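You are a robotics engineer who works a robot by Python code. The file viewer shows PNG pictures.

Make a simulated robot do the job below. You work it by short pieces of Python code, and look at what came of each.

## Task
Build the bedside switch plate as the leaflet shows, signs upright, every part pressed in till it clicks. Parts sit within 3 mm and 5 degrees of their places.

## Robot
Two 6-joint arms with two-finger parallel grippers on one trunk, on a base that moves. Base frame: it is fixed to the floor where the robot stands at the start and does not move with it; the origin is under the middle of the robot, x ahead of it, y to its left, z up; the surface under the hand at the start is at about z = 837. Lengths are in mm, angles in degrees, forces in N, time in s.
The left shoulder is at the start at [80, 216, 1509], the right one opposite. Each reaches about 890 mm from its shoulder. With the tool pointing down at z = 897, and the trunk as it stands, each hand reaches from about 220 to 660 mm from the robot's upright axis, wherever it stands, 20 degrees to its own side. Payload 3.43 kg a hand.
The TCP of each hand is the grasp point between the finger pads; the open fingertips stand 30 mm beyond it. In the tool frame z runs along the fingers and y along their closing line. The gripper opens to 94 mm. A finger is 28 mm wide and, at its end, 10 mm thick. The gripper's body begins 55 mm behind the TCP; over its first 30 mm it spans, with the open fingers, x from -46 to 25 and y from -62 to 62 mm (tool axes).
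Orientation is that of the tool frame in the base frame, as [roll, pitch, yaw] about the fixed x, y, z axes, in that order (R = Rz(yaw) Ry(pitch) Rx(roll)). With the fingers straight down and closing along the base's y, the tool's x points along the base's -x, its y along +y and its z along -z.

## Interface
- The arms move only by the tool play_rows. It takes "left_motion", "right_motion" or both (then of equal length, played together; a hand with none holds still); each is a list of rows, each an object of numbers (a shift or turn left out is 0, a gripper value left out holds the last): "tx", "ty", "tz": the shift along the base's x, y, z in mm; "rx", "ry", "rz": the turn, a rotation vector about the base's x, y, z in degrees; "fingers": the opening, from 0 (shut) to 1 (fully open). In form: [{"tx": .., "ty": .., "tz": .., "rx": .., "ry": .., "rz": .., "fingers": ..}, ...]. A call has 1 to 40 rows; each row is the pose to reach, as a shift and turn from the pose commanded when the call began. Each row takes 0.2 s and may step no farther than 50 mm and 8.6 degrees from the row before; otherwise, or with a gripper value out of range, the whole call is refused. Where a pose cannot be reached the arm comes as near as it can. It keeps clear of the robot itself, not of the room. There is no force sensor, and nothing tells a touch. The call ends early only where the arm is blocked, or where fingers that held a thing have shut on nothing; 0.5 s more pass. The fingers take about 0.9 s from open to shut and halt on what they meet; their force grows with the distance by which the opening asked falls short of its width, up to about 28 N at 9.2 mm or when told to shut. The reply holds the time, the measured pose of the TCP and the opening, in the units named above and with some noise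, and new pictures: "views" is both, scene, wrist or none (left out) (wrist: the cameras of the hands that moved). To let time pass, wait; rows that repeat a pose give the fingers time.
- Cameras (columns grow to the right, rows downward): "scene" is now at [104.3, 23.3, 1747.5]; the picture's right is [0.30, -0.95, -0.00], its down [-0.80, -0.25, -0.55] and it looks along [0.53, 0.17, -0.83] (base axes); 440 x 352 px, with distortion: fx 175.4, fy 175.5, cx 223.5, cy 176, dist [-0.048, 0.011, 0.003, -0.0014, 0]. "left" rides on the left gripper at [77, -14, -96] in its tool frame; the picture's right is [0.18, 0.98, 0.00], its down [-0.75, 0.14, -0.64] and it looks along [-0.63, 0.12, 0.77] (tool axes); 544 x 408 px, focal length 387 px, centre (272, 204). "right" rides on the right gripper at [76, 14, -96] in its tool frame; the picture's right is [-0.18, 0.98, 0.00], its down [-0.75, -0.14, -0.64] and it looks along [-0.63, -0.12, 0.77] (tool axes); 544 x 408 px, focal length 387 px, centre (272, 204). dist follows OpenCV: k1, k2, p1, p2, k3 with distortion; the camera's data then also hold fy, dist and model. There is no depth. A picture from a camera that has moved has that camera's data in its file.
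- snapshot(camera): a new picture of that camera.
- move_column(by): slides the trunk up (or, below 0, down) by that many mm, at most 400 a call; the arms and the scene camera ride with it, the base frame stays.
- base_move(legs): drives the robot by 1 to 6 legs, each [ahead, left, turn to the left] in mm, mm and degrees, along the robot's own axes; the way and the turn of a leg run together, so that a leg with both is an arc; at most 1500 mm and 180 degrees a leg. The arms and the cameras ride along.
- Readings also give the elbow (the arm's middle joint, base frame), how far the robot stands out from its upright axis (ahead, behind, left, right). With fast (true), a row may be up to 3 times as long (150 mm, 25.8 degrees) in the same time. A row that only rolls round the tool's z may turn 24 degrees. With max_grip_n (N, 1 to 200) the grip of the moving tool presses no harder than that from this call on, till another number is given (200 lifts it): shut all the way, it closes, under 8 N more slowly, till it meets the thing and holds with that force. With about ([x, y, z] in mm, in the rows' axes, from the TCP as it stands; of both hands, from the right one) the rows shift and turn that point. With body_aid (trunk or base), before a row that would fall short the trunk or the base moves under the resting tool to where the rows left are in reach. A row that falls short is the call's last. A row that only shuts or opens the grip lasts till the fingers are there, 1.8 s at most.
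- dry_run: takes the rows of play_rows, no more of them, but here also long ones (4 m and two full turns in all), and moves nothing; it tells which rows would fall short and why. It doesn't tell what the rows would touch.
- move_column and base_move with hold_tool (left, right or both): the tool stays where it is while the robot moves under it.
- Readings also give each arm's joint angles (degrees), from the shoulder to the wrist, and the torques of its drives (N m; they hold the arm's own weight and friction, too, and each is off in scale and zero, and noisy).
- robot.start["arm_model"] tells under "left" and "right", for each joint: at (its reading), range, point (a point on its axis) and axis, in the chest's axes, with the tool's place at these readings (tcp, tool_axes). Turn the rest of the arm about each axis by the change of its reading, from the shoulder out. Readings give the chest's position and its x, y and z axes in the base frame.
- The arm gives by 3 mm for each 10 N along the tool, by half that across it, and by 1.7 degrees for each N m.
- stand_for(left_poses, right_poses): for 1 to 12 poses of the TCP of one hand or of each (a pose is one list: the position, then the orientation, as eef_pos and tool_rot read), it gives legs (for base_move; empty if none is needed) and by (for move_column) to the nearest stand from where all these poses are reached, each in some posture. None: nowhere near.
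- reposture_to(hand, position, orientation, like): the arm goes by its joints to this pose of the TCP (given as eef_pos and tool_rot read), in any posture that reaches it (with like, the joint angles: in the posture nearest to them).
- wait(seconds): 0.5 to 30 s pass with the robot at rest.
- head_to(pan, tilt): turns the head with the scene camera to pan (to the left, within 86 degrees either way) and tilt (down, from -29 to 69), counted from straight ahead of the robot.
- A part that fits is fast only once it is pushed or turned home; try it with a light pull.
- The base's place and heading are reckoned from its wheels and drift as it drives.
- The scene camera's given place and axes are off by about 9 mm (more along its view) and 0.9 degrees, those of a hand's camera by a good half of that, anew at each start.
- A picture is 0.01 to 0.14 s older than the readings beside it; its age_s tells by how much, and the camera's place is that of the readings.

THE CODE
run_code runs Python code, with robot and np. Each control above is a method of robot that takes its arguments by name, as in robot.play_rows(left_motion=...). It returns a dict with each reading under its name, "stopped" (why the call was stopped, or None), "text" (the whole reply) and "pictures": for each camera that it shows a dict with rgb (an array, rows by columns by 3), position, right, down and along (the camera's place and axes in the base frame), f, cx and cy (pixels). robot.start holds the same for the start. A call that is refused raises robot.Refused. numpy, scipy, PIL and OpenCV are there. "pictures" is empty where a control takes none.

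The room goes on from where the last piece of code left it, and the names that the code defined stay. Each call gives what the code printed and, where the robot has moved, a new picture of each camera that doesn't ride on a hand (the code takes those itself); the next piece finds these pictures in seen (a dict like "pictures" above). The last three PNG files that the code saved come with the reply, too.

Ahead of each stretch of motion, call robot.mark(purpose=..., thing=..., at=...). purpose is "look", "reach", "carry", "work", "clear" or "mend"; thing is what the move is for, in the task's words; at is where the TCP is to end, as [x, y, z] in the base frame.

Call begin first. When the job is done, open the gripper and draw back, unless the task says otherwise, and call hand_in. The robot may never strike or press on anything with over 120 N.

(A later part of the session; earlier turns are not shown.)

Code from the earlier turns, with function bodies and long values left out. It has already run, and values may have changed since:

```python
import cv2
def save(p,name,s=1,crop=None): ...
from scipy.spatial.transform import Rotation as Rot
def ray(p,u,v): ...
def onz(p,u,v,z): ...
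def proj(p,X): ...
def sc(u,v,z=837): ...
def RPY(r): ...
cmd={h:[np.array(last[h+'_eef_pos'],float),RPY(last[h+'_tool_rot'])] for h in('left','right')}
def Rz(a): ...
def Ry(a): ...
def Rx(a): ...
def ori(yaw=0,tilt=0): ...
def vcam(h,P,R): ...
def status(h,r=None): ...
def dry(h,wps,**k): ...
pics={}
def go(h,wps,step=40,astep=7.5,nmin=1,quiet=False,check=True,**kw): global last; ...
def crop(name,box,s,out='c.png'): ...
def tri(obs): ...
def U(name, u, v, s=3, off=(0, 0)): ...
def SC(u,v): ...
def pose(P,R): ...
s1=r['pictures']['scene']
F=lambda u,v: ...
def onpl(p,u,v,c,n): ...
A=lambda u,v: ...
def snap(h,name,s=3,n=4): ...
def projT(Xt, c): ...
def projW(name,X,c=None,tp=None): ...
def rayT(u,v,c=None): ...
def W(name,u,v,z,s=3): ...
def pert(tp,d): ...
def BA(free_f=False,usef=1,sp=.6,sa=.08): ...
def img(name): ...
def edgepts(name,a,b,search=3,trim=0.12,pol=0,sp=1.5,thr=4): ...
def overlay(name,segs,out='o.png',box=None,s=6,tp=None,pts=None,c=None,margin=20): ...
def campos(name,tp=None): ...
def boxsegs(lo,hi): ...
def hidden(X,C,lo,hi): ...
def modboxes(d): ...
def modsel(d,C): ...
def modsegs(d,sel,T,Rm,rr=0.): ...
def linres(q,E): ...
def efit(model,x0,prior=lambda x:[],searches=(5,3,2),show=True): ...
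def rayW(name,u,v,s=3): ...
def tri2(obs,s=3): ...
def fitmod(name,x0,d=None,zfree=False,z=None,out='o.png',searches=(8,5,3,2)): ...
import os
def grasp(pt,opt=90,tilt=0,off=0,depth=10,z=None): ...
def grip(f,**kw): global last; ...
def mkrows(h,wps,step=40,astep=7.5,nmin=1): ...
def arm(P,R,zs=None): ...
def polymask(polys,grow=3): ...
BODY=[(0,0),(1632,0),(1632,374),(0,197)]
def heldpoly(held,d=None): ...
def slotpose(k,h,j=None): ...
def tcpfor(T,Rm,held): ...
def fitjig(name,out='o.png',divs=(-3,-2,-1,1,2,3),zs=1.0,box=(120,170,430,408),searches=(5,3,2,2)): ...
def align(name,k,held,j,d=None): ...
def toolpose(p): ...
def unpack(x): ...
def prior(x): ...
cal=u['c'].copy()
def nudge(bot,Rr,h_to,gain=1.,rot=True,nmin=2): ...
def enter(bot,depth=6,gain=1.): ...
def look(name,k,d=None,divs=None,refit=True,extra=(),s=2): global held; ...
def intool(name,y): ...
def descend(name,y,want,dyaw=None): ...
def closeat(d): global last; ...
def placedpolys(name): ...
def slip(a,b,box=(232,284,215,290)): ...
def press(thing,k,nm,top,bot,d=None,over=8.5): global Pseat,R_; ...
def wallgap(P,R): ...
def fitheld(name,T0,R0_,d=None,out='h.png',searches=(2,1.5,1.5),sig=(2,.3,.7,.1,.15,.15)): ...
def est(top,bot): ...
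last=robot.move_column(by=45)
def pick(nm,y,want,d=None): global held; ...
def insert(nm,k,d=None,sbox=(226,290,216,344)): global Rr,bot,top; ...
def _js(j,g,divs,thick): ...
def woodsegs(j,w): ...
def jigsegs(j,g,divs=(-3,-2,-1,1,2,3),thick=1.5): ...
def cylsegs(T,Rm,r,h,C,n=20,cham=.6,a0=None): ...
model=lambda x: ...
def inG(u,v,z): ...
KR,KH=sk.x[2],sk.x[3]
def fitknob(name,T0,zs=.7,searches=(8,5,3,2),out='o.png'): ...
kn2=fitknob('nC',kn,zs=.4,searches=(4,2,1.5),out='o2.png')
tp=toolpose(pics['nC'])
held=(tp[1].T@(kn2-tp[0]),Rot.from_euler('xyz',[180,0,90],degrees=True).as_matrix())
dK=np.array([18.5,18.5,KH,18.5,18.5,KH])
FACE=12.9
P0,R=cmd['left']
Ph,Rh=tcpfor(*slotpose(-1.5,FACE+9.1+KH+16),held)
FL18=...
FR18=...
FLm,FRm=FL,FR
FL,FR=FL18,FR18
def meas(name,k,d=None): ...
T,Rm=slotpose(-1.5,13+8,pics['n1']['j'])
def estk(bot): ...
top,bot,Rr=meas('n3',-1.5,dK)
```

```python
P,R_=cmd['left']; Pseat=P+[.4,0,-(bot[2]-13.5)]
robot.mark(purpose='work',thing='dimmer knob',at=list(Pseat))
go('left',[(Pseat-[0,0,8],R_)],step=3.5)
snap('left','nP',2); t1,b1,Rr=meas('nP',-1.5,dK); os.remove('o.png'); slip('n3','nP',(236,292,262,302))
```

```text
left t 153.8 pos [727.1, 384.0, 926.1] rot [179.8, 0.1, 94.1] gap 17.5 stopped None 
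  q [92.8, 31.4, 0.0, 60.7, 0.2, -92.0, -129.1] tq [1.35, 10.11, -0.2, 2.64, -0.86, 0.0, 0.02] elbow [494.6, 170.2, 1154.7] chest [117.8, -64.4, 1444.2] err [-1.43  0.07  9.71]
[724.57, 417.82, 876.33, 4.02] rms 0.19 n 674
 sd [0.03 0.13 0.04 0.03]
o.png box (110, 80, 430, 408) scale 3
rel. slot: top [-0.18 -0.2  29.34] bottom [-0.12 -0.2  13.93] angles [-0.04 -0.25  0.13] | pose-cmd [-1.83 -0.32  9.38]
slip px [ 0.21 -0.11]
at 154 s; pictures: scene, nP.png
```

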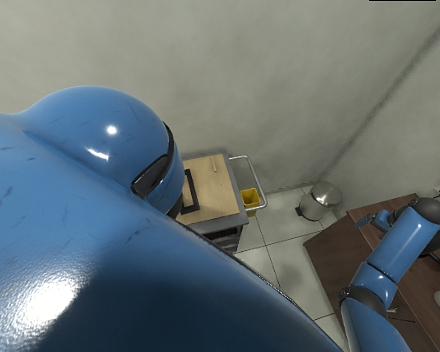

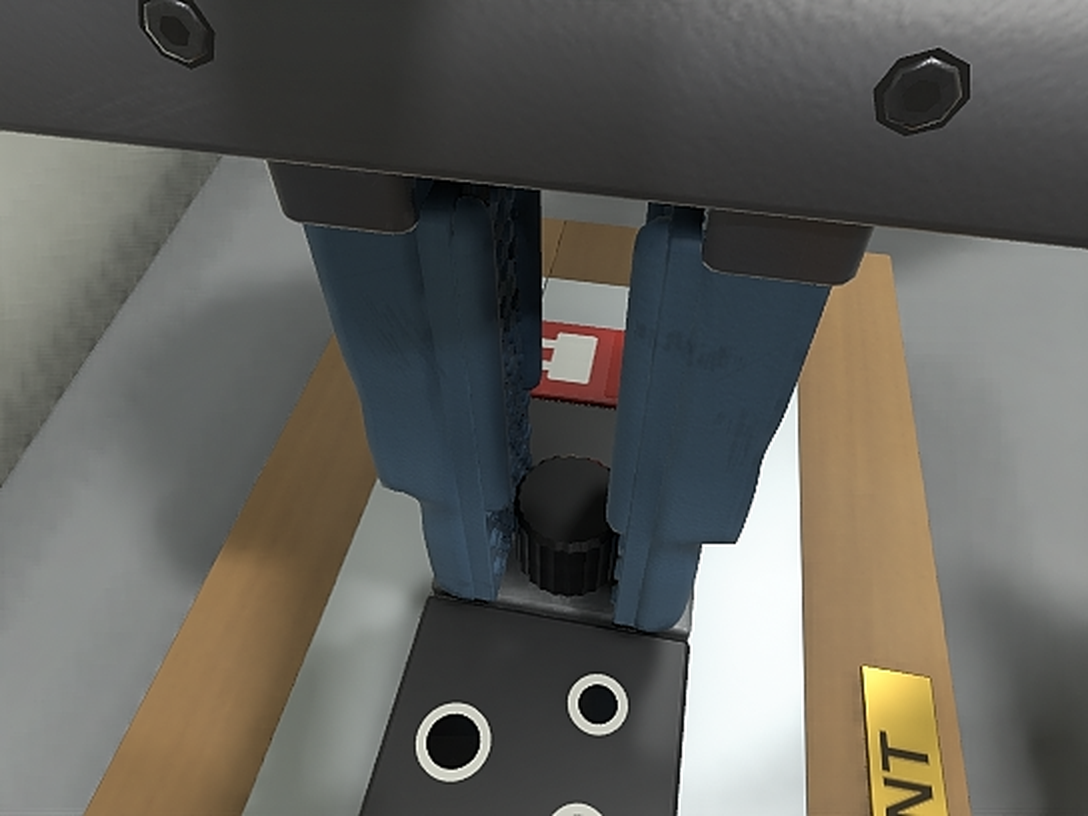

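```python
Pseat=Pseat+[0,0,.4]
go('left',[(Pseat+[0,0,3.2],R_)],step=5)
snap('left','nT',2); t2,b2,Rr=meas('nT',-1.5,dK); os.remove('o.png'); slip('nP','nT',(236,292,262,302))
# frame, from earlier views
print('far right top',tri2([('fA',1074,477),('pA',495,485)]),tri2([('fA',1074,477),('kH',490*1.5,355*1.5)]),tri2([('fA',1074,477),('pB',66,1136)]))
for z in (858,863,868):
    print(z,[W('fA',u,v,z)[:2].round(1).tolist() for u,v in[(648,471),(1074,477),(1178,1222),(533,1222),(751,585),(968,589),(1008,1222),(702,1222)]])
    print('  scene',[onz(s1,u/3,v/3,z)[:2].round().tolist() for u,v in[(350,580),(393,545),(483,625),(441,667)]])
crop('kH',(0,80,300,230),5,'c.png'); crop('rH',(0,60,130,408),4,'c2.png')
```

```text
left t 154.6 pos [727.2, 384.2, 926.1] rot [180.0, 0.1, 94.1] gap 17.5 stopped None 
  q [92.9, 30.9, 0.0, 62.2, 0.2, -93.1, -129.1] tq [1.6, 17.32, -0.11, 7.08, -0.9, -0.14, 0.0] elbow [494.1, 168.8, 1153.1] chest [122.6, -62.1, 1442.8] err [-1.33  0.27 -1.89]
[725.67, 418.84, 876.52, 4.03] rms 0.19 n 669
 sd [0.03 0.13 0.04 0.03]
o.png box (110, 80, 430, 408) scale 3
rel. slot: top [-0.15 -0.22 29.34] bottom [-0.14 -0.27 13.94] angles [-0.2  -0.04  0.11] | pose-cmd [-0.61  0.75 -2.03]
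slip px [-0.17  0.12]
far right top (array([815.95,  60.53, 871.78]), [[-0.0, 0.0], [-0.0, -0.0]]) (array([816.54,  61.04, 871.85]), [[-0.6, -0.7], [-0.9, 1.0]]) (array([813.5 ,  60.33, 873.81]), [[0.3, 0.3], [-0.7, 0.1]])
858 [[807.0, 163.2], [831.1, 60.1], [668.0, 24.5], [642.4, 121.6], [777.3, 127.2], [788.4, 79.0], [661.3, 50.0], [649.1, 96.0]]
  scene [[817.0, 135.0], [836.0, 38.0], [573.0, -17.0], [552.0, 78.0]]
863 [[802.2, 160.8], [825.6, 60.3], [666.6, 25.5], [641.6, 120.2], [773.1, 125.7], [784.0, 78.7], [660.1, 50.4], [648.2, 95.3]]
  scene [[813.0, 134.0], [832.0, 38.0], [571.0, -17.0], [550.0, 77.0]]
868 [[797.3, 158.3], [820.1, 60.4], [665.3, 26.5], [640.9, 118.8], [769.0, 124.1], [779.6, 78.3], [658.9, 50.7], [647.3, 94.5]]
  scene [[809.0, 133.0], [828.0, 37.0], [568.0, -17.0], [547.0, 76.0]]
at 155 s; pictures: scene, nT.png, c.png, c2.png
```

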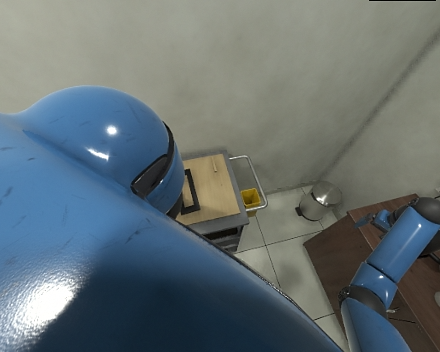

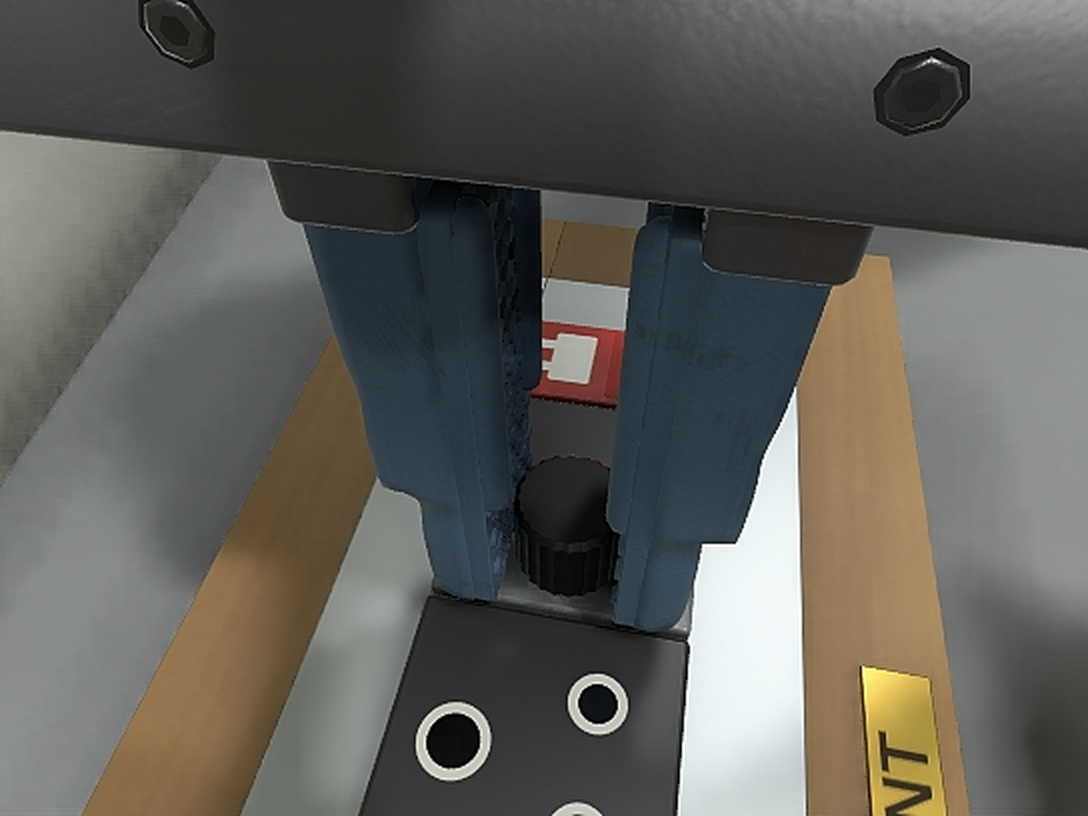

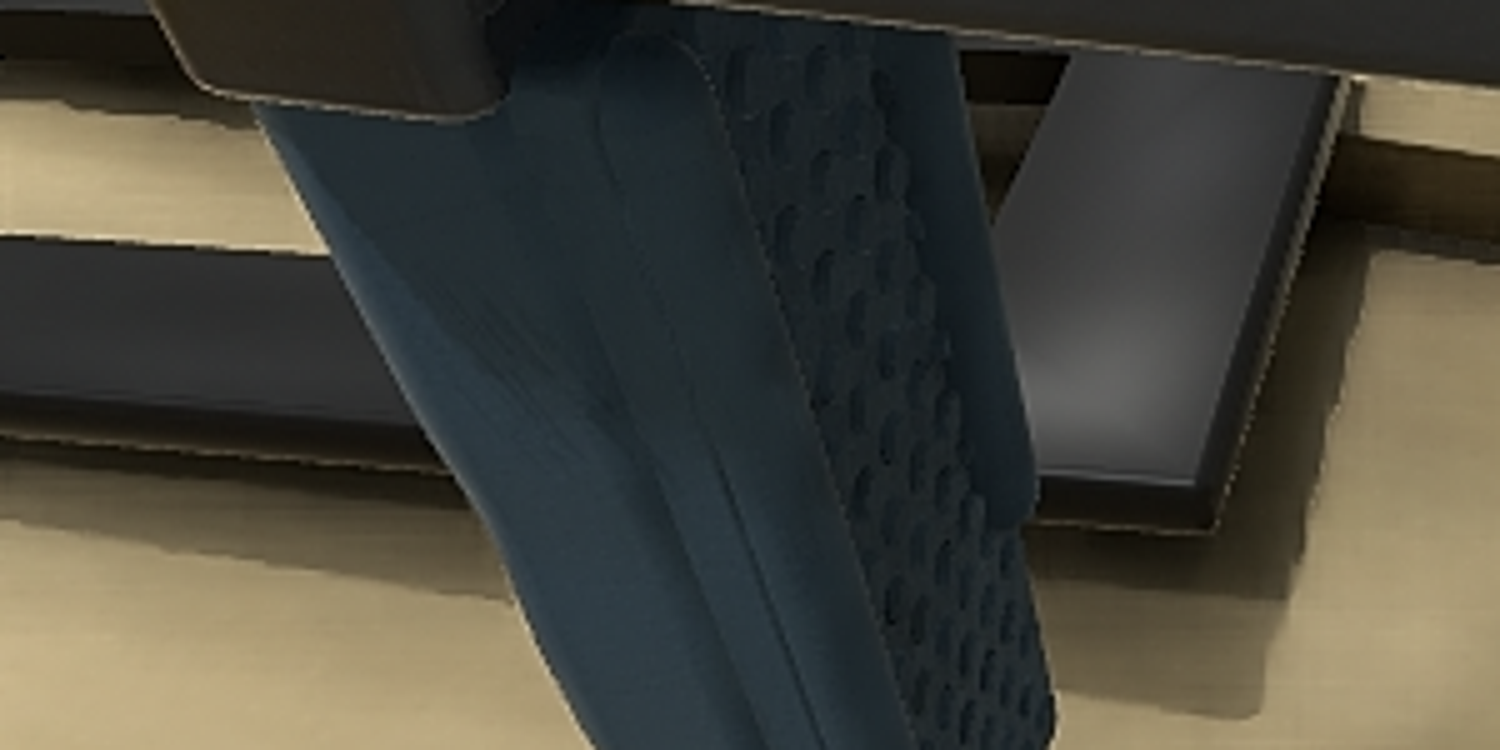

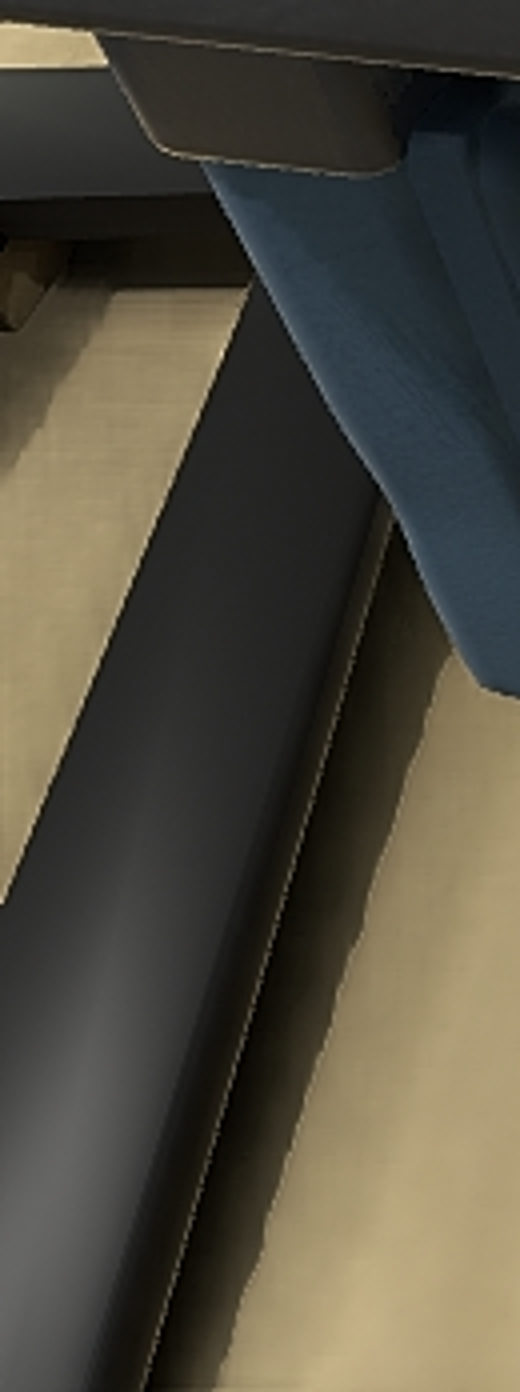

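```python
go('left',[(Pseat+[0,0,5.7],R_)],step=5)
snap('left','nT2',1); t3,b3,Rr=meas('nT2',-1.5,dK); os.remove('o.png'); slip('nP','nT2',(236,292,262,302)); os.remove('nT2.png')
assert t3[2]-t1[2]<.5
robot.mark(purpose='clear',thing='dimmer knob',at=list(Pseat+[0,0,30]))
grip(42/94)
go('left',[(Pseat+[0,0,28],R_)],step=25,quiet=True)
snap('left','nDone',2)
robot.mark(purpose='reach',thing='cover frame',at=[700,45,892])
go('left',[([722,340,962],R_),([690,150,968],ori(-72,0))],step=42)
snap('left','fB',3)
```

```text
left t 155.1 pos [727.8, 383.3, 929.4] rot [179.9, 0.0, 94.1] gap 17.5 stopped None 
  q [92.9, 30.9, 0.0, 62.9, 0.2, -93.7, -129.2] tq [1.58, 16.77, -0.16, 6.41, -0.91, -0.4, 0.02] elbow [491.9, 165.3, 1151.8] chest [120.6, -62.6, 1443.7] err [-0.73 -0.63 -1.09]
[725.89, 416.96, 875.29, 3.96] rms 0.18 n 652
 sd [0.03 0.14 0.05 0.04]
o.png box (110, 80, 430, 408) scale 3
rel. slot: top [-0.84  0.02 34.16] bottom [-0.8  -0.01 18.76] angles [-0.1  -0.13  0.12] | pose-cmd [-1.16 -0.99 -0.94]
slip px [-0.16  0.07]
Traceback (most recent call last):
  File "code76", line 4, in <module>
    assert t3[2]-t1[2]<.5
           ^^^^^^^^^^^^^^
AssertionError
at 155 s; pictures: scene
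```

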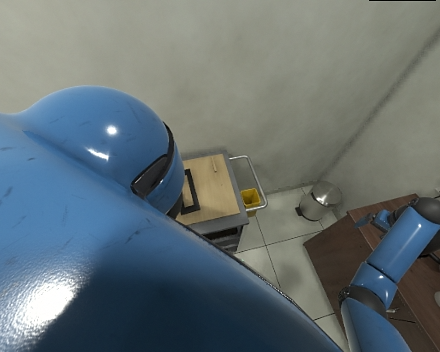

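```python
robot.mark(purpose='mend',thing='dimmer knob',at=list(Pseat))
go('left',[(Pseat+[.6,-.4,20],R_)],step=6)
snap('left','n4',2); top,bot,Rr=meas('n4',-1.5,dK); print(estk(bot)); os.remove('o.png'); slip('n1','n4',(236,292,262,302))
```

```text
left t 156.2 pos [728.3, 383.2, 945.2] rot [-179.9, 0.0, 94.1] gap 17.5 stopped None 
  q [92.7, 30.8, 0.0, 65.6, 0.0, -96.5, -128.9] tq [0.23, 16.49, -0.07, 6.3, -0.03, 0.06, 0.01] elbow [494.4, 167.3, 1151.6] chest [120.1, -62.4, 1443.7] err [-0.83 -0.33  0.41]
[725.95, 417.84, 876.35, 4.04] rms 0.2 n 606
 sd [0.04 0.14 0.06 0.04]
o.png box (110, 80, 430, 408) scale 3
rel. slot: top [-0.7  -0.54 49.05] bottom [-0.73 -0.54 33.64] angles [-0.01  0.11  0.15] | pose-cmd [-1.39 -0.27  0.7 ]
[-0.73 -0.54 11.54]
slip px [-0.04  0.11]
at 156 s; pictures: scene, n4.png
```

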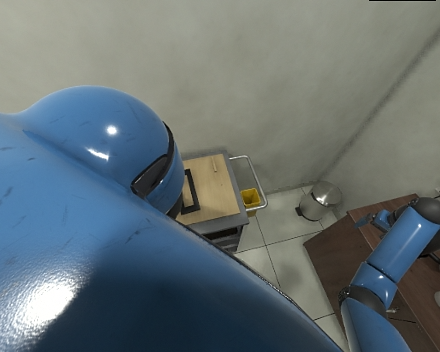

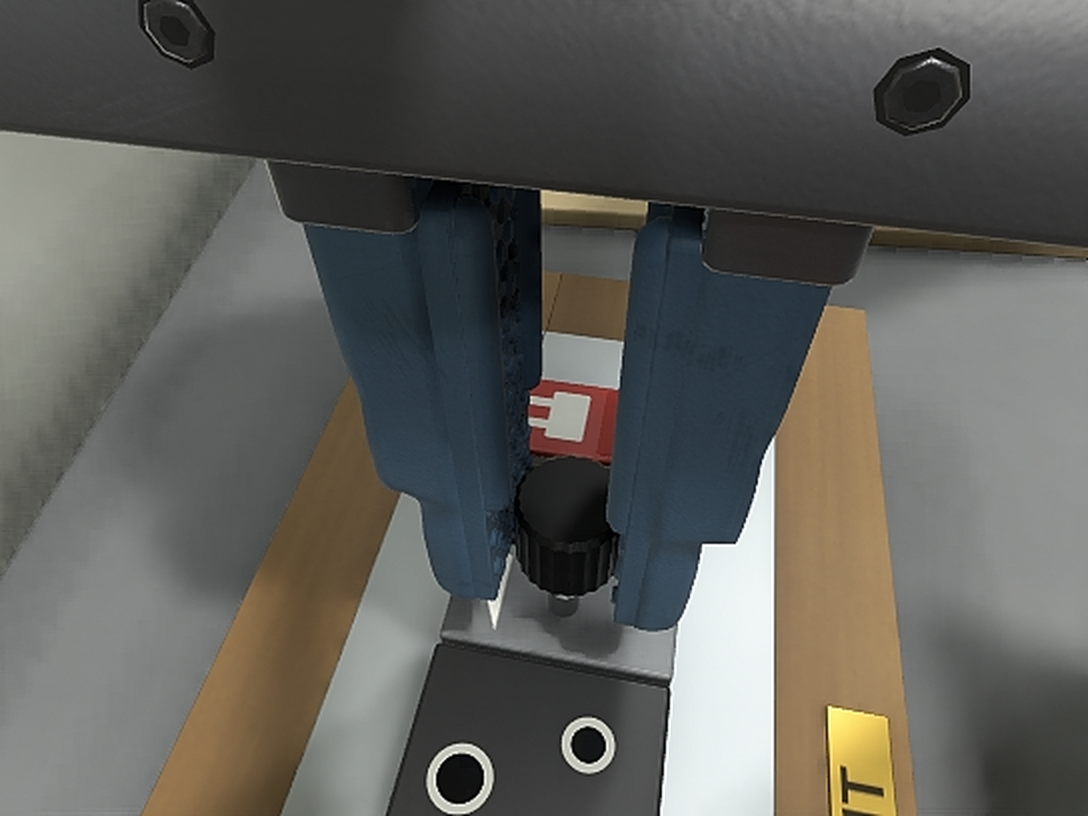

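```python
def estk(bot): return np.r_[bot[:2]-[-.12,-.2],bot[2]-22.1]
nudge(estk(bot),Rr,2.8,gain=1,rot=False)
snap('left','n5',1); top,bot,Rr=meas('n5',-1.5,dK); e=estk(bot); print(e); os.remove('n5.png')
assert np.abs(e[:2]).max()<1.6
enter(e,depth=4,gain=.9)
snap('left','n6',1); top,bot,Rr=meas('n6',-1.5,dK); e=estk(bot); print(e); os.remove('n6.png')
assert e[2]<-2
P,R_=cmd['left']; Pseat=P+[-e[0],-e[1],-(bot[2]-13.9)]
go('left',[(Pseat-[0,0,12.5],R_)],step=3.5)
snap('left','nP2',2); t1,b1,Rr=meas('nP2',-1.5,dK); os.remove('o.png'); slip('n6','nP2',(236,292,262,302))
```

```text
left t 157.1 pos [728.5, 384.8, 936.4] rot [-179.9, 0.0, 94.1] gap 17.5 stopped None 
  q [92.7, 31.1, 0.0, 63.6, 0.0, -94.7, -129.0] tq [-0.21, 16.87, -0.08, 6.8, -0.05, -0.08, 0.0] elbow [495.4, 165.2, 1155.4] chest [119.1, -62.1, 1444.1] err [-1.21  0.89  0.35]
[726.05, 417.91, 876.18, 3.96] rms 0.2 n 630
 sd [0.03 0.14 0.05 0.04]
o.png box (110, 80, 430, 408) scale 3
rel. slot: top [-0.19  0.5  40.2 ] bottom [-0.21  0.48 24.8 ] angles [-0.06  0.08  0.18] | pose-cmd [-1.5   0.5   0.43]
[-0.09  0.68  2.7 ]
left t 158.0 pos [727.3, 382.1, 928.8] rot [179.9, -0.1, 94.0] gap 17.5 stopped None 
  q [92.7, 30.7, 0.0, 63.1, 0.0, -93.7, -128.9] tq [-0.3, 14.61, -0.05, 6.07, -0.07, -0.41, 0.04] elbow [492.5, 164.6, 1152.6] chest [119.4, -61.8, 1444.1] err [-2.53 -1.2  -0.55]
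[725.41, 417.08, 875.68, 3.9] rms 0.2 n 652
 sd [0.03 0.14 0.05 0.04]
o.png box (110, 80, 430, 408) scale 3
rel. slot: top [-0.69 -0.57 33.75] bottom [-0.65 -0.55 18.34] angles [ 0.08 -0.14  0.16] | pose-cmd [-2.79 -0.89  0.18]
[-0.53 -0.35 -3.76]
left t 159.3 pos [727.8, 384.6, 924.7] rot [179.7, -0.3, 94.3] gap 17.5 stopped None 
  q [92.6, 31.6, 0.0, 60.3, 0.0, -91.6, -128.9] tq [-0.28, 6.73, -0.19, 0.64, -0.06, 0.27, 0.0] elbow [497.3, 168.9, 1153.4] chest [116.6, -65.8, 1443.1] err [-2.56  0.95 12.29]
[725.23, 418.95, 875.95, 4.08] rms 0.18 n 675
 sd [0.03 0.13 0.04 0.03]
o.png box (110, 80, 430, 408) scale 3
rel. slot: top [-0.09 -0.47 29.17] bottom [-0.01 -0.4  13.76] angles [ 0.28 -0.32  0.18] | pose-cmd [-2.87  0.7  12.81]
slip px [ 0.04 -0.21]
at 159 s; pictures: scene, nP2.png
```

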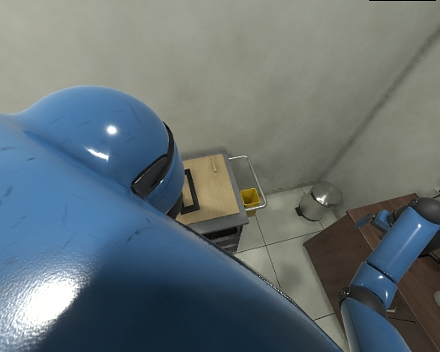

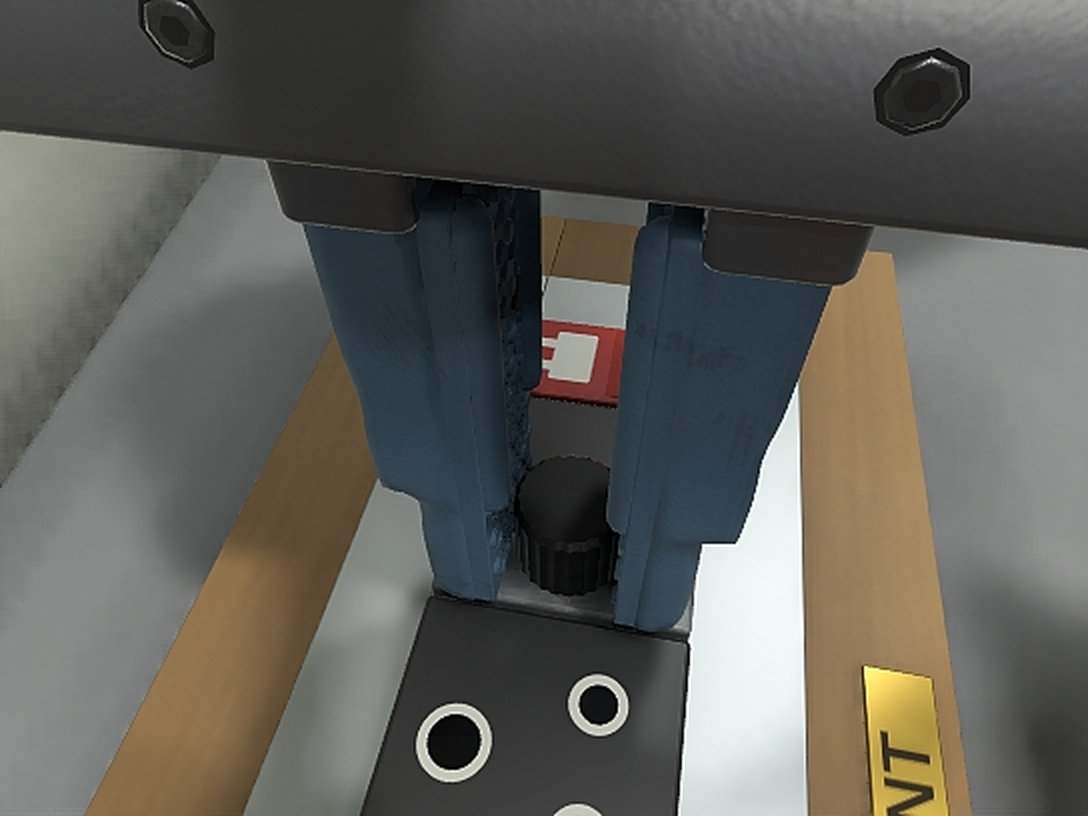

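```python
robot.mark(purpose='work',thing='dimmer knob',at=list(Pseat))
for i,hh in enumerate((4.0,5.8)):
    go('left',[(Pseat+[0,0,hh],R_)],step=5)
    snap('left','nT3',1); t3,b3,Rr=meas('nT3',-1.5,dK); os.remove('o.png'); slip('nP2','nT3',(236,292,262,302)); os.remove('nT3.png')
    if t3[2]-t1[2]>.6 or last['left_joint torques'][3]>8.2: break
```

```text
left t 160.5 pos [728.2, 382.7, 929.9] rot [-179.9, 0.0, 94.1] gap 17.5 stopped None 
  q [92.5, 31.1, 0.0, 62.5, -0.1, -93.6, -128.8] tq [-1.14, 16.64, 0.02, 6.23, 0.4, -0.1, 0.01] elbow [494.8, 163.5, 1151.5] chest [119.3, -62.3, 1442.7] err [-2.16 -0.95  0.99]
[725.84, 417.94, 876.32, 3.94] rms 0.19 n 656
 sd [0.03 0.13 0.05 0.04]
o.png box (110, 80, 430, 408) scale 3
rel. slot: top [ 0.28 -0.76 34.03] bottom [ 0.27 -0.74 18.63] angles [0.07 0.06 0.19] | pose-cmd [-1.82 -0.49  1.55]
slip px [-0.21 -0.15]
at 160 s; pictures: scene
```

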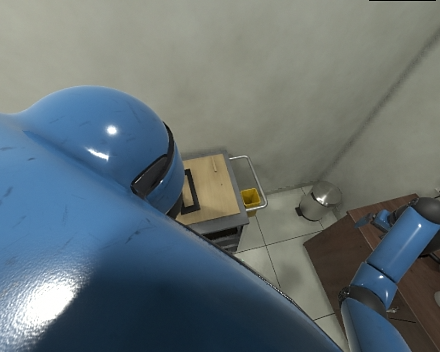

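```python
import io,contextlib
def q(name):
    snap('left',name,1); os.remove(name+'.png')
    with contextlib.redirect_stdout(io.StringIO()): t,b,Rr=meas(name,-1.5,dK)
    os.remove('o.png'); print(name,'cmd dz',round(cmd['left'][0][2]-Pseat[2],2),'bottom',b,'tq',last['left_joint torques']); return t,b,Rr
def estk(bot): return np.r_[bot[:2]-[-.15,-.3],bot[2]-22.1]
robot.mark(purpose='mend',thing='dimmer knob',at=list(Pseat))
Pseat=Pseat+[-.5,.3,0]
go('left',[(Pseat+[0,0,18],R_),(Pseat+[0,0,10.5],R_)],step=6,quiet=True)
top,bot,Rr=q('n7'); e=estk(bot); print(e)
assert np.abs(e[:2]).max()<1.6
enter(e,depth=4.5,gain=.8)
top,bot,Rr=q('n8'); e=estk(bot); assert e[2]<-2
P,R_=cmd['left']; Pseat=P+[-.5*e[0],-.5*e[1],-(bot[2]-13.9)]
for i,hh in enumerate((1.5,0,-1.5,-3,-4.5,-6,-8)):
    go('left',[(Pseat+[0,0,hh],R_)],step=3,quiet=True); t1,b1,Rr=q('n9_%d'%i)
    if b1[2]<14.15: break
```

```text
n7 cmd dz 10.5 bottom [ 0.39 -0.96 25.08] tq [-0.09, 16.12, -0.03, 6.71, -0.09, 0.05, 0.07]
[ 0.54 -0.66  2.98]
left t 163.0 pos [728.3, 382.6, 929.1] rot [180.0, 0.0, 94.1] gap 17.5 stopped None 
  q [92.8, 30.9, 0.0, 62.7, 0.1, -93.5, -129.0] tq [0.58, 15.44, 0.07, 5.86, -0.34, -0.25, 0.02] elbow [492.4, 165.0, 1150.5] chest [120.0, -63.2, 1443.4] err [-1.09 -1.85  1.18]
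n8 cmd dz 3.02 bottom [-0.33 -0.29 17.67] tq [0.58, 15.44, 0.07, 5.86, -0.34, -0.25, 0.02]
n9_0 cmd dz 1.5 bottom [-0.33 -0.12 15.04] tq [0.71, 15.0, -0.08, 6.25, -0.29, -0.2, 0.0]
n9_1 cmd dz 0.0 bottom [ 0.04 -0.2  13.98] tq [0.17, 15.61, -0.06, 5.8, -0.3, -0.28, 0.02]
at 164 s; pictures: scene
```

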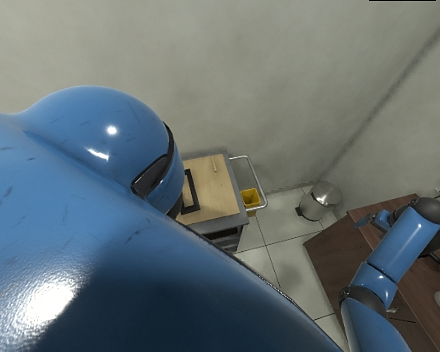

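```python
robot.mark(purpose='work',thing='dimmer knob',at=list(Pseat))
for i,hh in enumerate((-8,-15,-20)):
    go('left',[(Pseat+[0,0,hh],R_)],step=3,quiet=True); t1,b1,Rr=q('n10_%d'%i); slip('n9_1','n10_%d'%i,(236,292,262,302))
crop('n10_2',(235,215,345,325),9,'c.png')
```

```text
n10_0 cmd dz -8.0 bottom [ 0.07 -0.08 13.68] tq [0.41, 9.56, -0.04, 1.89, -0.15, 0.67, 0.0]
slip px [ 0.07 -0.06]
n10_1 cmd dz -15.0 bottom [ 0.06  0.24 10.72] tq [0.51, 8.26, 0.05, 0.87, -0.35, 0.81, -0.05]
slip px [ 0.25 -5.75]
n10_2 cmd dz -20.0 bottom [-0.    0.5   8.09] tq [0.08, 5.17, -0.12, -0.73, -0.13, 0.56, -0.1]
slip px [ -0.11 -10.7 ]
at 167 s; pictures: scene, c.png
```

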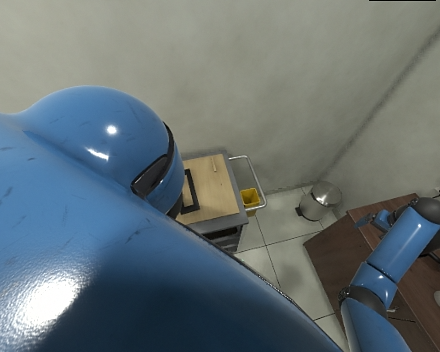

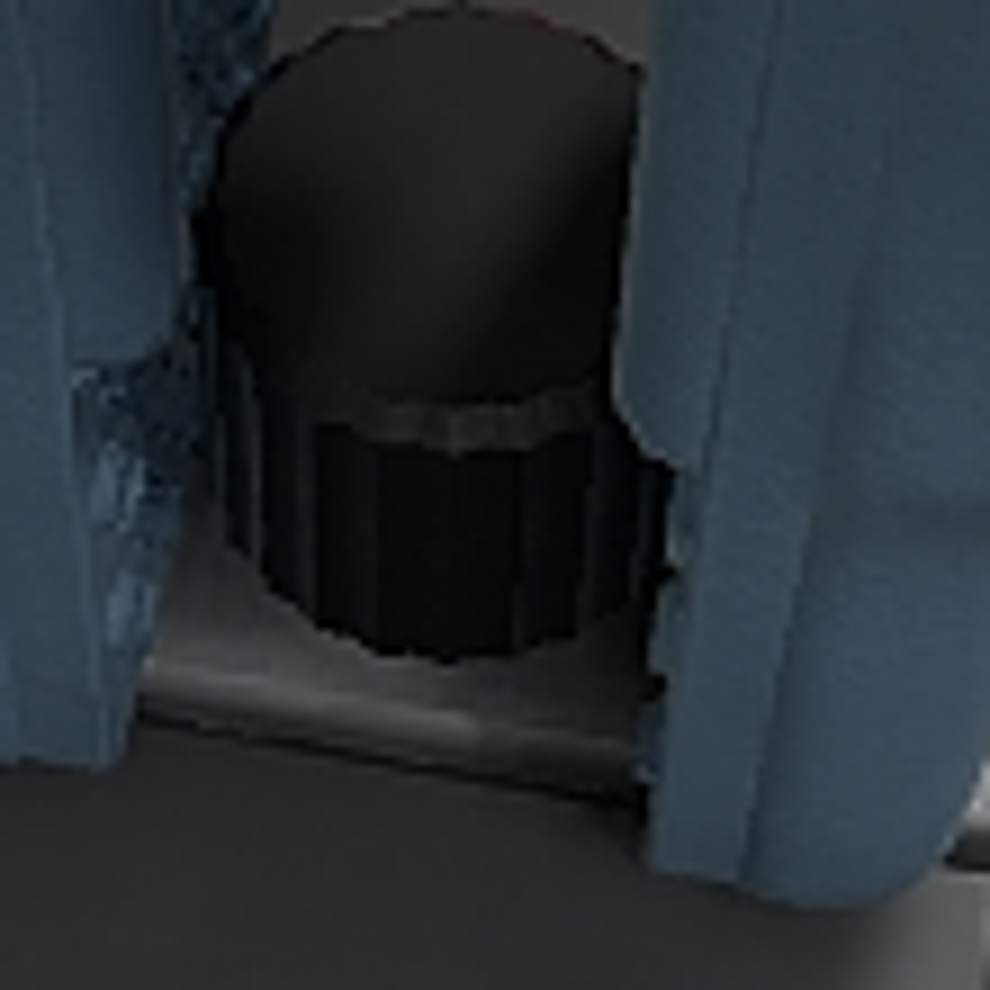

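```python
Pseat=Pseat-[0,0,13.9-8.15]; b0=b1.copy()
for i,hh in enumerate((0,1.2,2.2)):
    go('left',[(Pseat+[0,0,hh],R_)],step=4,quiet=True); t2,b2,Rr=q('n11_%d'%i); slip('n10_2','n11_%d'%i,(222,284,262,302))
    if b2[2]-b0[2]>1 or last['left_joint torques'][3]>7.35: break
```

```text
n11_0 cmd dz 0.0 bottom [0.   0.45 8.14] tq [-0.27, 15.91, -0.1, 6.05, 0.03, 0.32, -0.06]
slip px [0.02 0.01]
n11_1 cmd dz 1.2 bottom [0.01 0.51 8.16] tq [-0.15, 17.03, -0.03, 7.07, 0.02, -0.34, -0.03]
slip px [ 0.16 -0.01]
n11_2 cmd dz 2.2 bottom [0.01 0.48 8.18] tq [-0.31, 18.28, 0.06, 7.9, 0.11, -0.21, -0.05]
slip px [ 0.21 -0.  ]
at 168 s; pictures: scene
```

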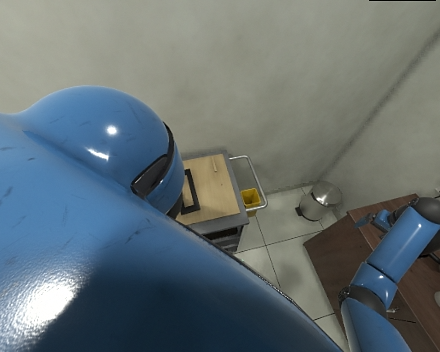

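```python
robot.mark(purpose='clear',thing='dimmer knob',at=list(Pseat+[0,0,32]))
grip(42/94)
go('left',[(Pseat+[0,0,32],R_)],step=20,quiet=True)
snap('left','nDone',2)
robot.mark(purpose='reach',thing='cover frame',at=[700,45,892])
go('left',[([722,340,962],R_),([690,150,968],ori(-72,0))],step=42)
snap('left','fB',3)
FL,FR=FLm,FRm
pics['nDone']['mask']=polymask([BODY,FL,FR]+placedpolys('nDone'),5); j=fitjig('nDone',divs=[],zs=2); pics['nDone'].pop('mask')
T,Rm=slotpose(-1.5,29.3,j); kk=fitknob('nDone',T,zs=3,searches=(3,2)); print(Rm.T@(kk-T))
```

```text
left t 169.2 pos [729.0, 384.5, 922.2] rot [-179.9, -0.1, 94.2] gap 42.5 stopped None 
  q [92.7, 31.3, 0.0, 60.7, -0.1, -91.9, -128.8] tq [0.09, 16.67, -0.06, 6.11, -0.03, -0.01, -0.02] elbow [497.5, 165.3, 1152.3] chest [119.7, -62.5, 1443.5] err [-0.48  0.05  1.59]
left t 171.9 pos [687.1, 148.8, 967.6] rot [179.9, -0.2, 108.1] gap 42.5 stopped None 
  q [70.3, 4.9, 0.0, 107.5, -0.2, -112.3, -92.8] tq [0.08, 9.56, -0.07, 6.17, 0.03, -0.1, 0.04] elbow [400.8, 41.1, 1088.9] chest [118.1, -63.6, 1443.0] err [-2.9 -1.2 -0.4]
[725.44, 417.87, 876.83, 3.95] rms 0.2 n 519
 sd [0.04 0.1  0.08 0.07]
o.png box (120, 170, 430, 408) scale 5
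[727.78, 383.0, 906.57] rms 0.29 n 110
o.png box (243, 245, 333, 346) scale 10
in tool [-1.4  -1.78 44.76]
[-0.07  0.03  0.45]
at 172 s; pictures: scene, nDone.png, fB.png, o.png
```

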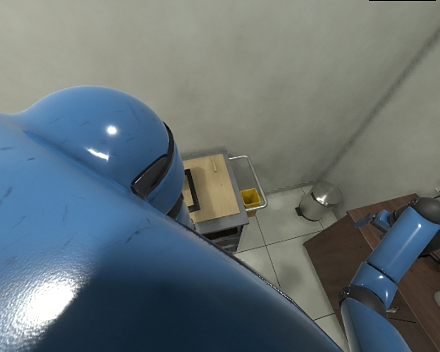

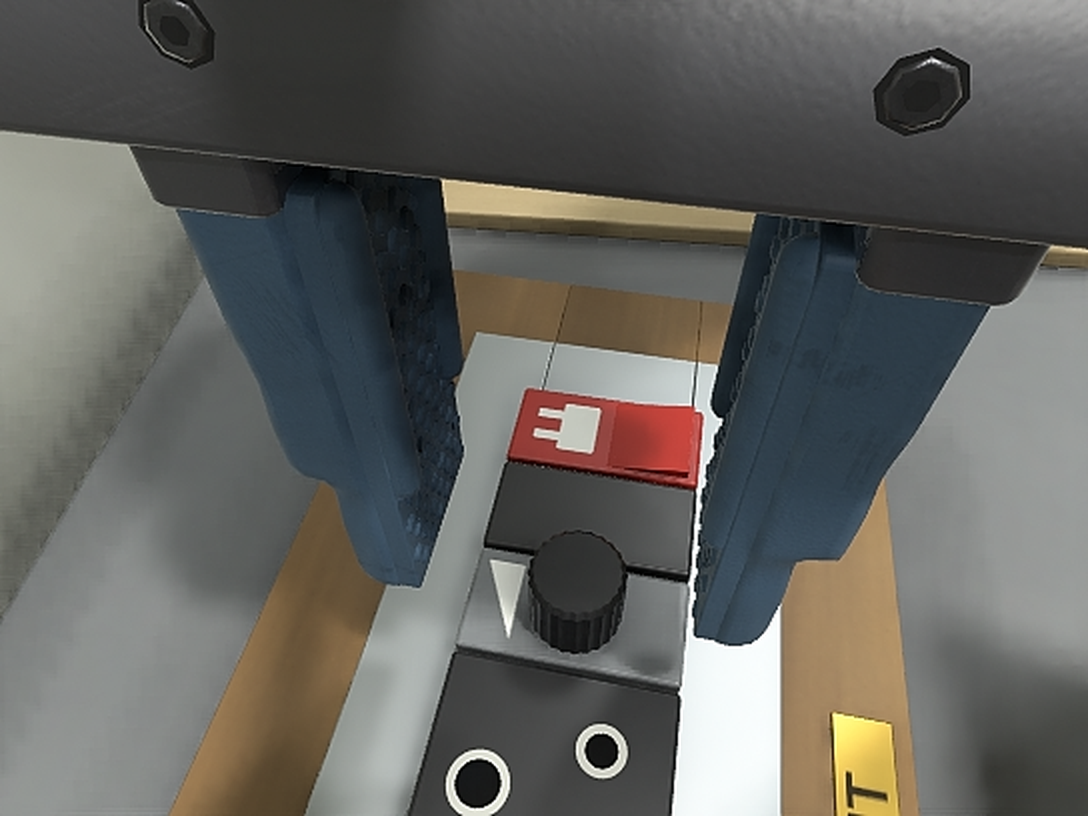

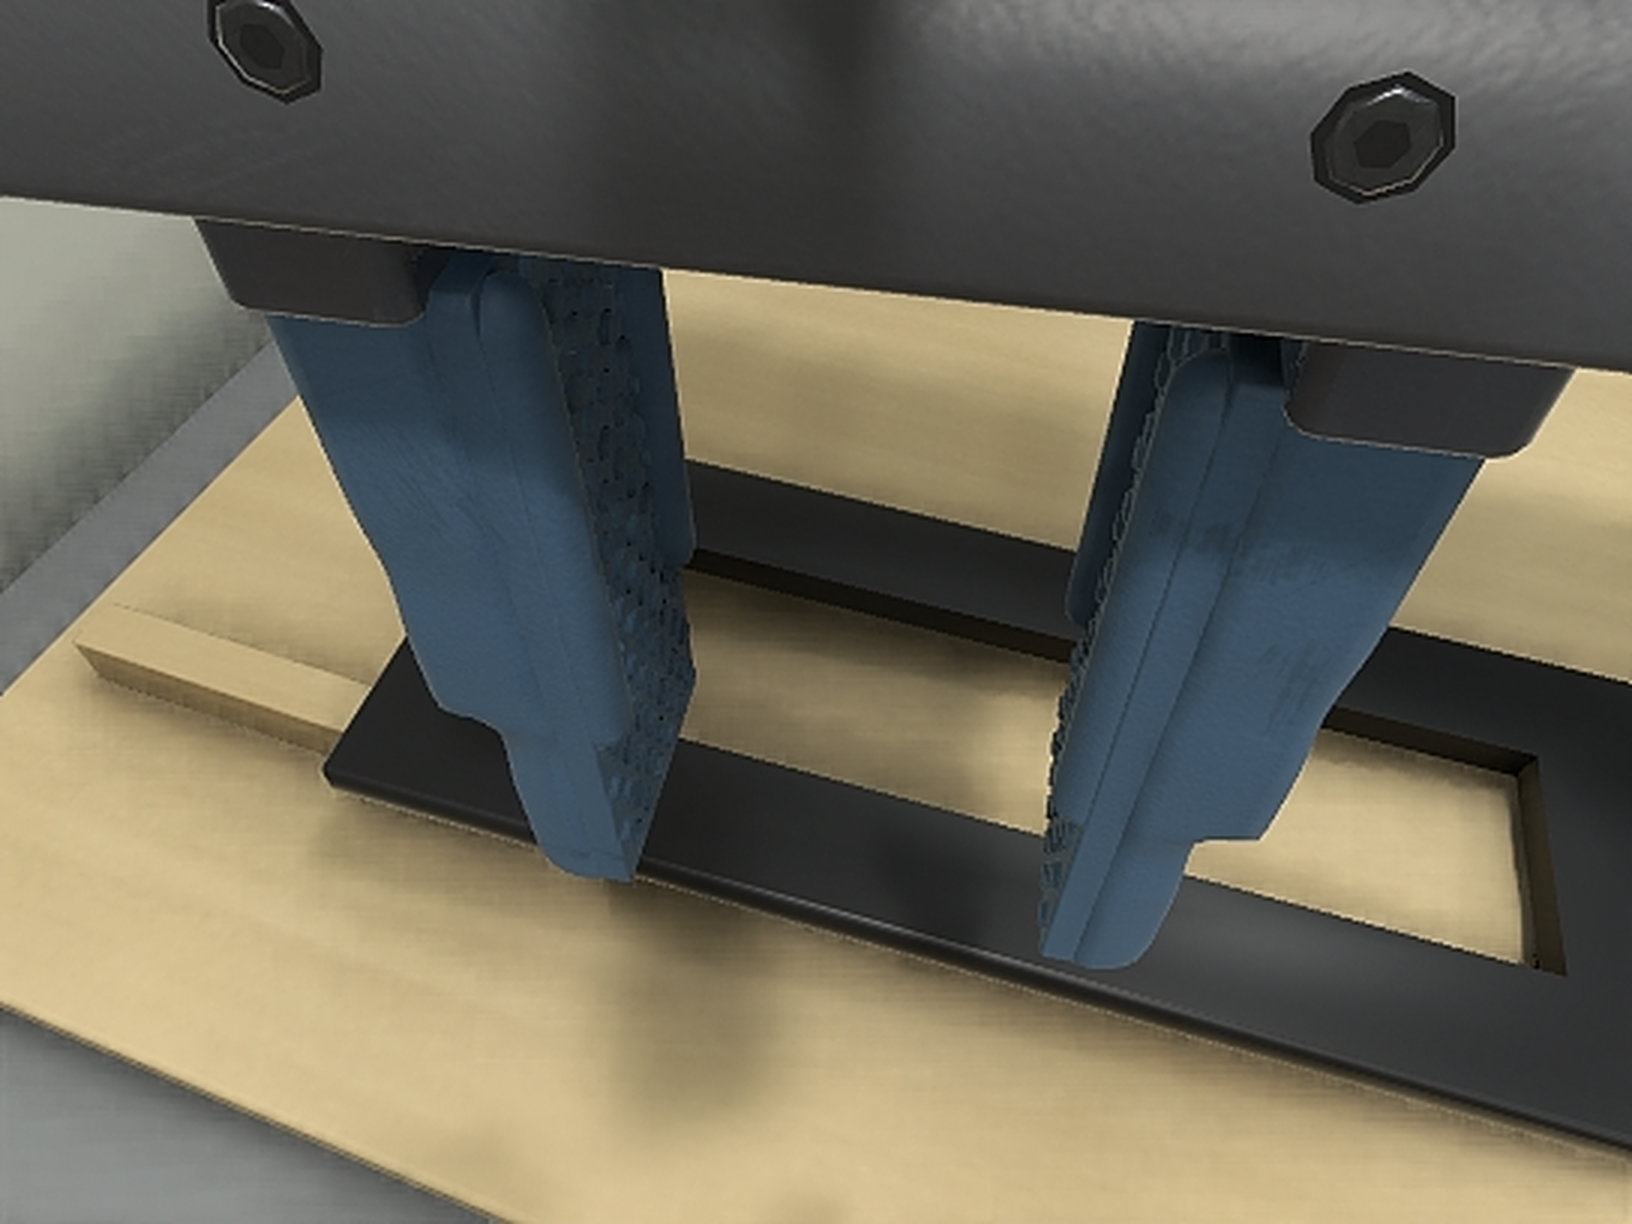

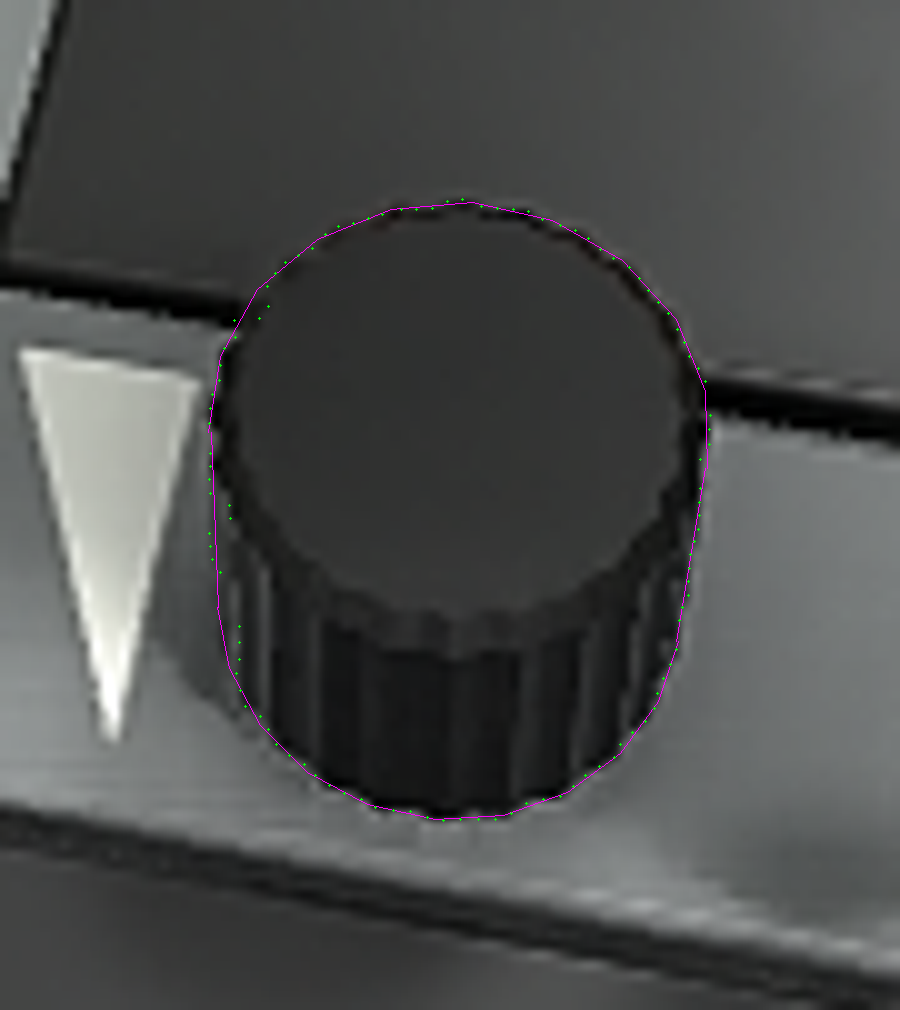

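```python
def fingerpolys(gap):
    out=[]
    for sgn in(1,-1):
        for (y0,y1,z0,z1) in[(-.5,12.5,3,31),(-2.5,18,-15,6),(-2.5,22,-45,-15)]:
            X=np.array([[a,sgn*(gap/2+b),c] for a in(-14.5,14.5) for b in(y0,y1) for c in(z0,z1)])
            out.append(cv2.convexHull((projT(X,cal)*3).astype(np.float32))[:,0])
    return out
def framesegs(T,Rm,f,C,crease=True,rr=.45):
    L,Wd,l,w,t=f; c=Rm.T@(C-T); S_=[]
    for sg in(1,-1):
        z=-t+rr if sg*c[1]>Wd/2 else -rr; S_.append(((-L/2+3,sg*(Wd/2-rr),z),(L/2-3,sg*(Wd/2-rr),z),7))
        z=-t+rr if sg*c[0]>L/2 else -rr; S_.append(((sg*(L/2-rr),-Wd/2+3,z),(sg*(L/2-rr),Wd/2-3,z),3))
        vis=sg*c[1]<w/2
        if crease or not vis: S_.append(((-l/2,sg*w/2,0),(l/2,sg*w/2,0),5))
        if vis: S_.append(((-l/2+8,sg*w/2,-t),(l/2-8,sg*w/2,-t),5))
        vis=sg*c[0]<l/2
        S_.append(((sg*l/2,-w/2,0),(sg*l/2,w/2,0),1))
        if vis: S_.append(((sg*l/2,-w/2+4,-t),(sg*l/2,w/2-4,-t),1))
    out=[]
    for a,b,n in S_:
        a=np.array(a);b=np.array(b); out+=[(T+Rm@(a+(b-a)*i/n),T+Rm@(a+(b-a)*(i+1)/n),0) for i in range(n)]
    return out
cs=np.array([W('fA',751,585,870),W('fA',968,589,870),W('fB',1538,756,860),W('fB',1566,976,860)]); print(cs,cs.mean(0),np.linalg.norm(np.roll(cs,-1,0)-cs,axis=1))
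nn=['fA','fB','pA','kH','rH']; pics['pA']['gap']=94
for n in nn: pics[n]['mask']=polymask([BODY]+fingerpolys(pics[n]['gap']),3)
TPf={n:toolpose(pics[n]) for n in nn}; CP={n:campos(n) for n in nn}
def fR(x): return Rot.from_euler('xyz',x,degrees=True).as_matrix()
model=lambda x:[(n,pert(TPf[n],x[11+6*i:17+6*i]),cal,framesegs(x[:3],fR(x[3:6]),x[6:11],CP[n])) for i,n in enumerate(nn)]
sF=efit(model,np.r_[cs.mean(0),0,-3.2,13,257,98.5,187.5,46.7,9,np.zeros(6*len(nn))],lambda x:(x[11:].reshape(-1,6)/[.5,.5,.5,.07,.07,.07]).ravel(),searches=(5,3,2,1.5)); print(sF.sd[:11])
M=model(sF.x)
for i,n in enumerate(nn[:2]): overlay(n,M[i][3],n+'o.png',tp=M[i][1],pts=sF.E[i],box=[(150,140,420,408),(90,130,544,408)][i])
```

```text
[[767.38 123.5  870.  ]
 [777.83  78.21 870.  ]
 [594.69  35.03 860.  ]
 [584.52  79.83 860.  ]] [681.11  79.14 865.  ] [ 46.48 188.43  45.94 188.26]
[680.18, 78.22, 865.05, -0.01, -3.72, 13.38, 255.59, 98.64, 188.23, 46.48, 8.0, 0.26, -0.65, -0.69, -0.03, -0.03, 0.06, -0.09, 0.71, 1.05, 0.01, 0.01, 0.03, 0.13, -0.63, 0.27, -0.02, -0.01, -0.04, -0.47, -0.05, -0.09, -0.0, -0.02, 0.02, 0.17, 0.61, -0.54, -0.02, 0.03, -0.09] rms 0.26 n 2408
[0.31 0.27 0.39 0.12 0.07 0.04 0.54 0.18 0.49 0.09 0.09]
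fAo.png box (150, 140, 420, 408) scale 4
fBo.png box (90, 130, 544, 408) scale 3
at 172 s; pictures: fAo.png, fBo.png
```

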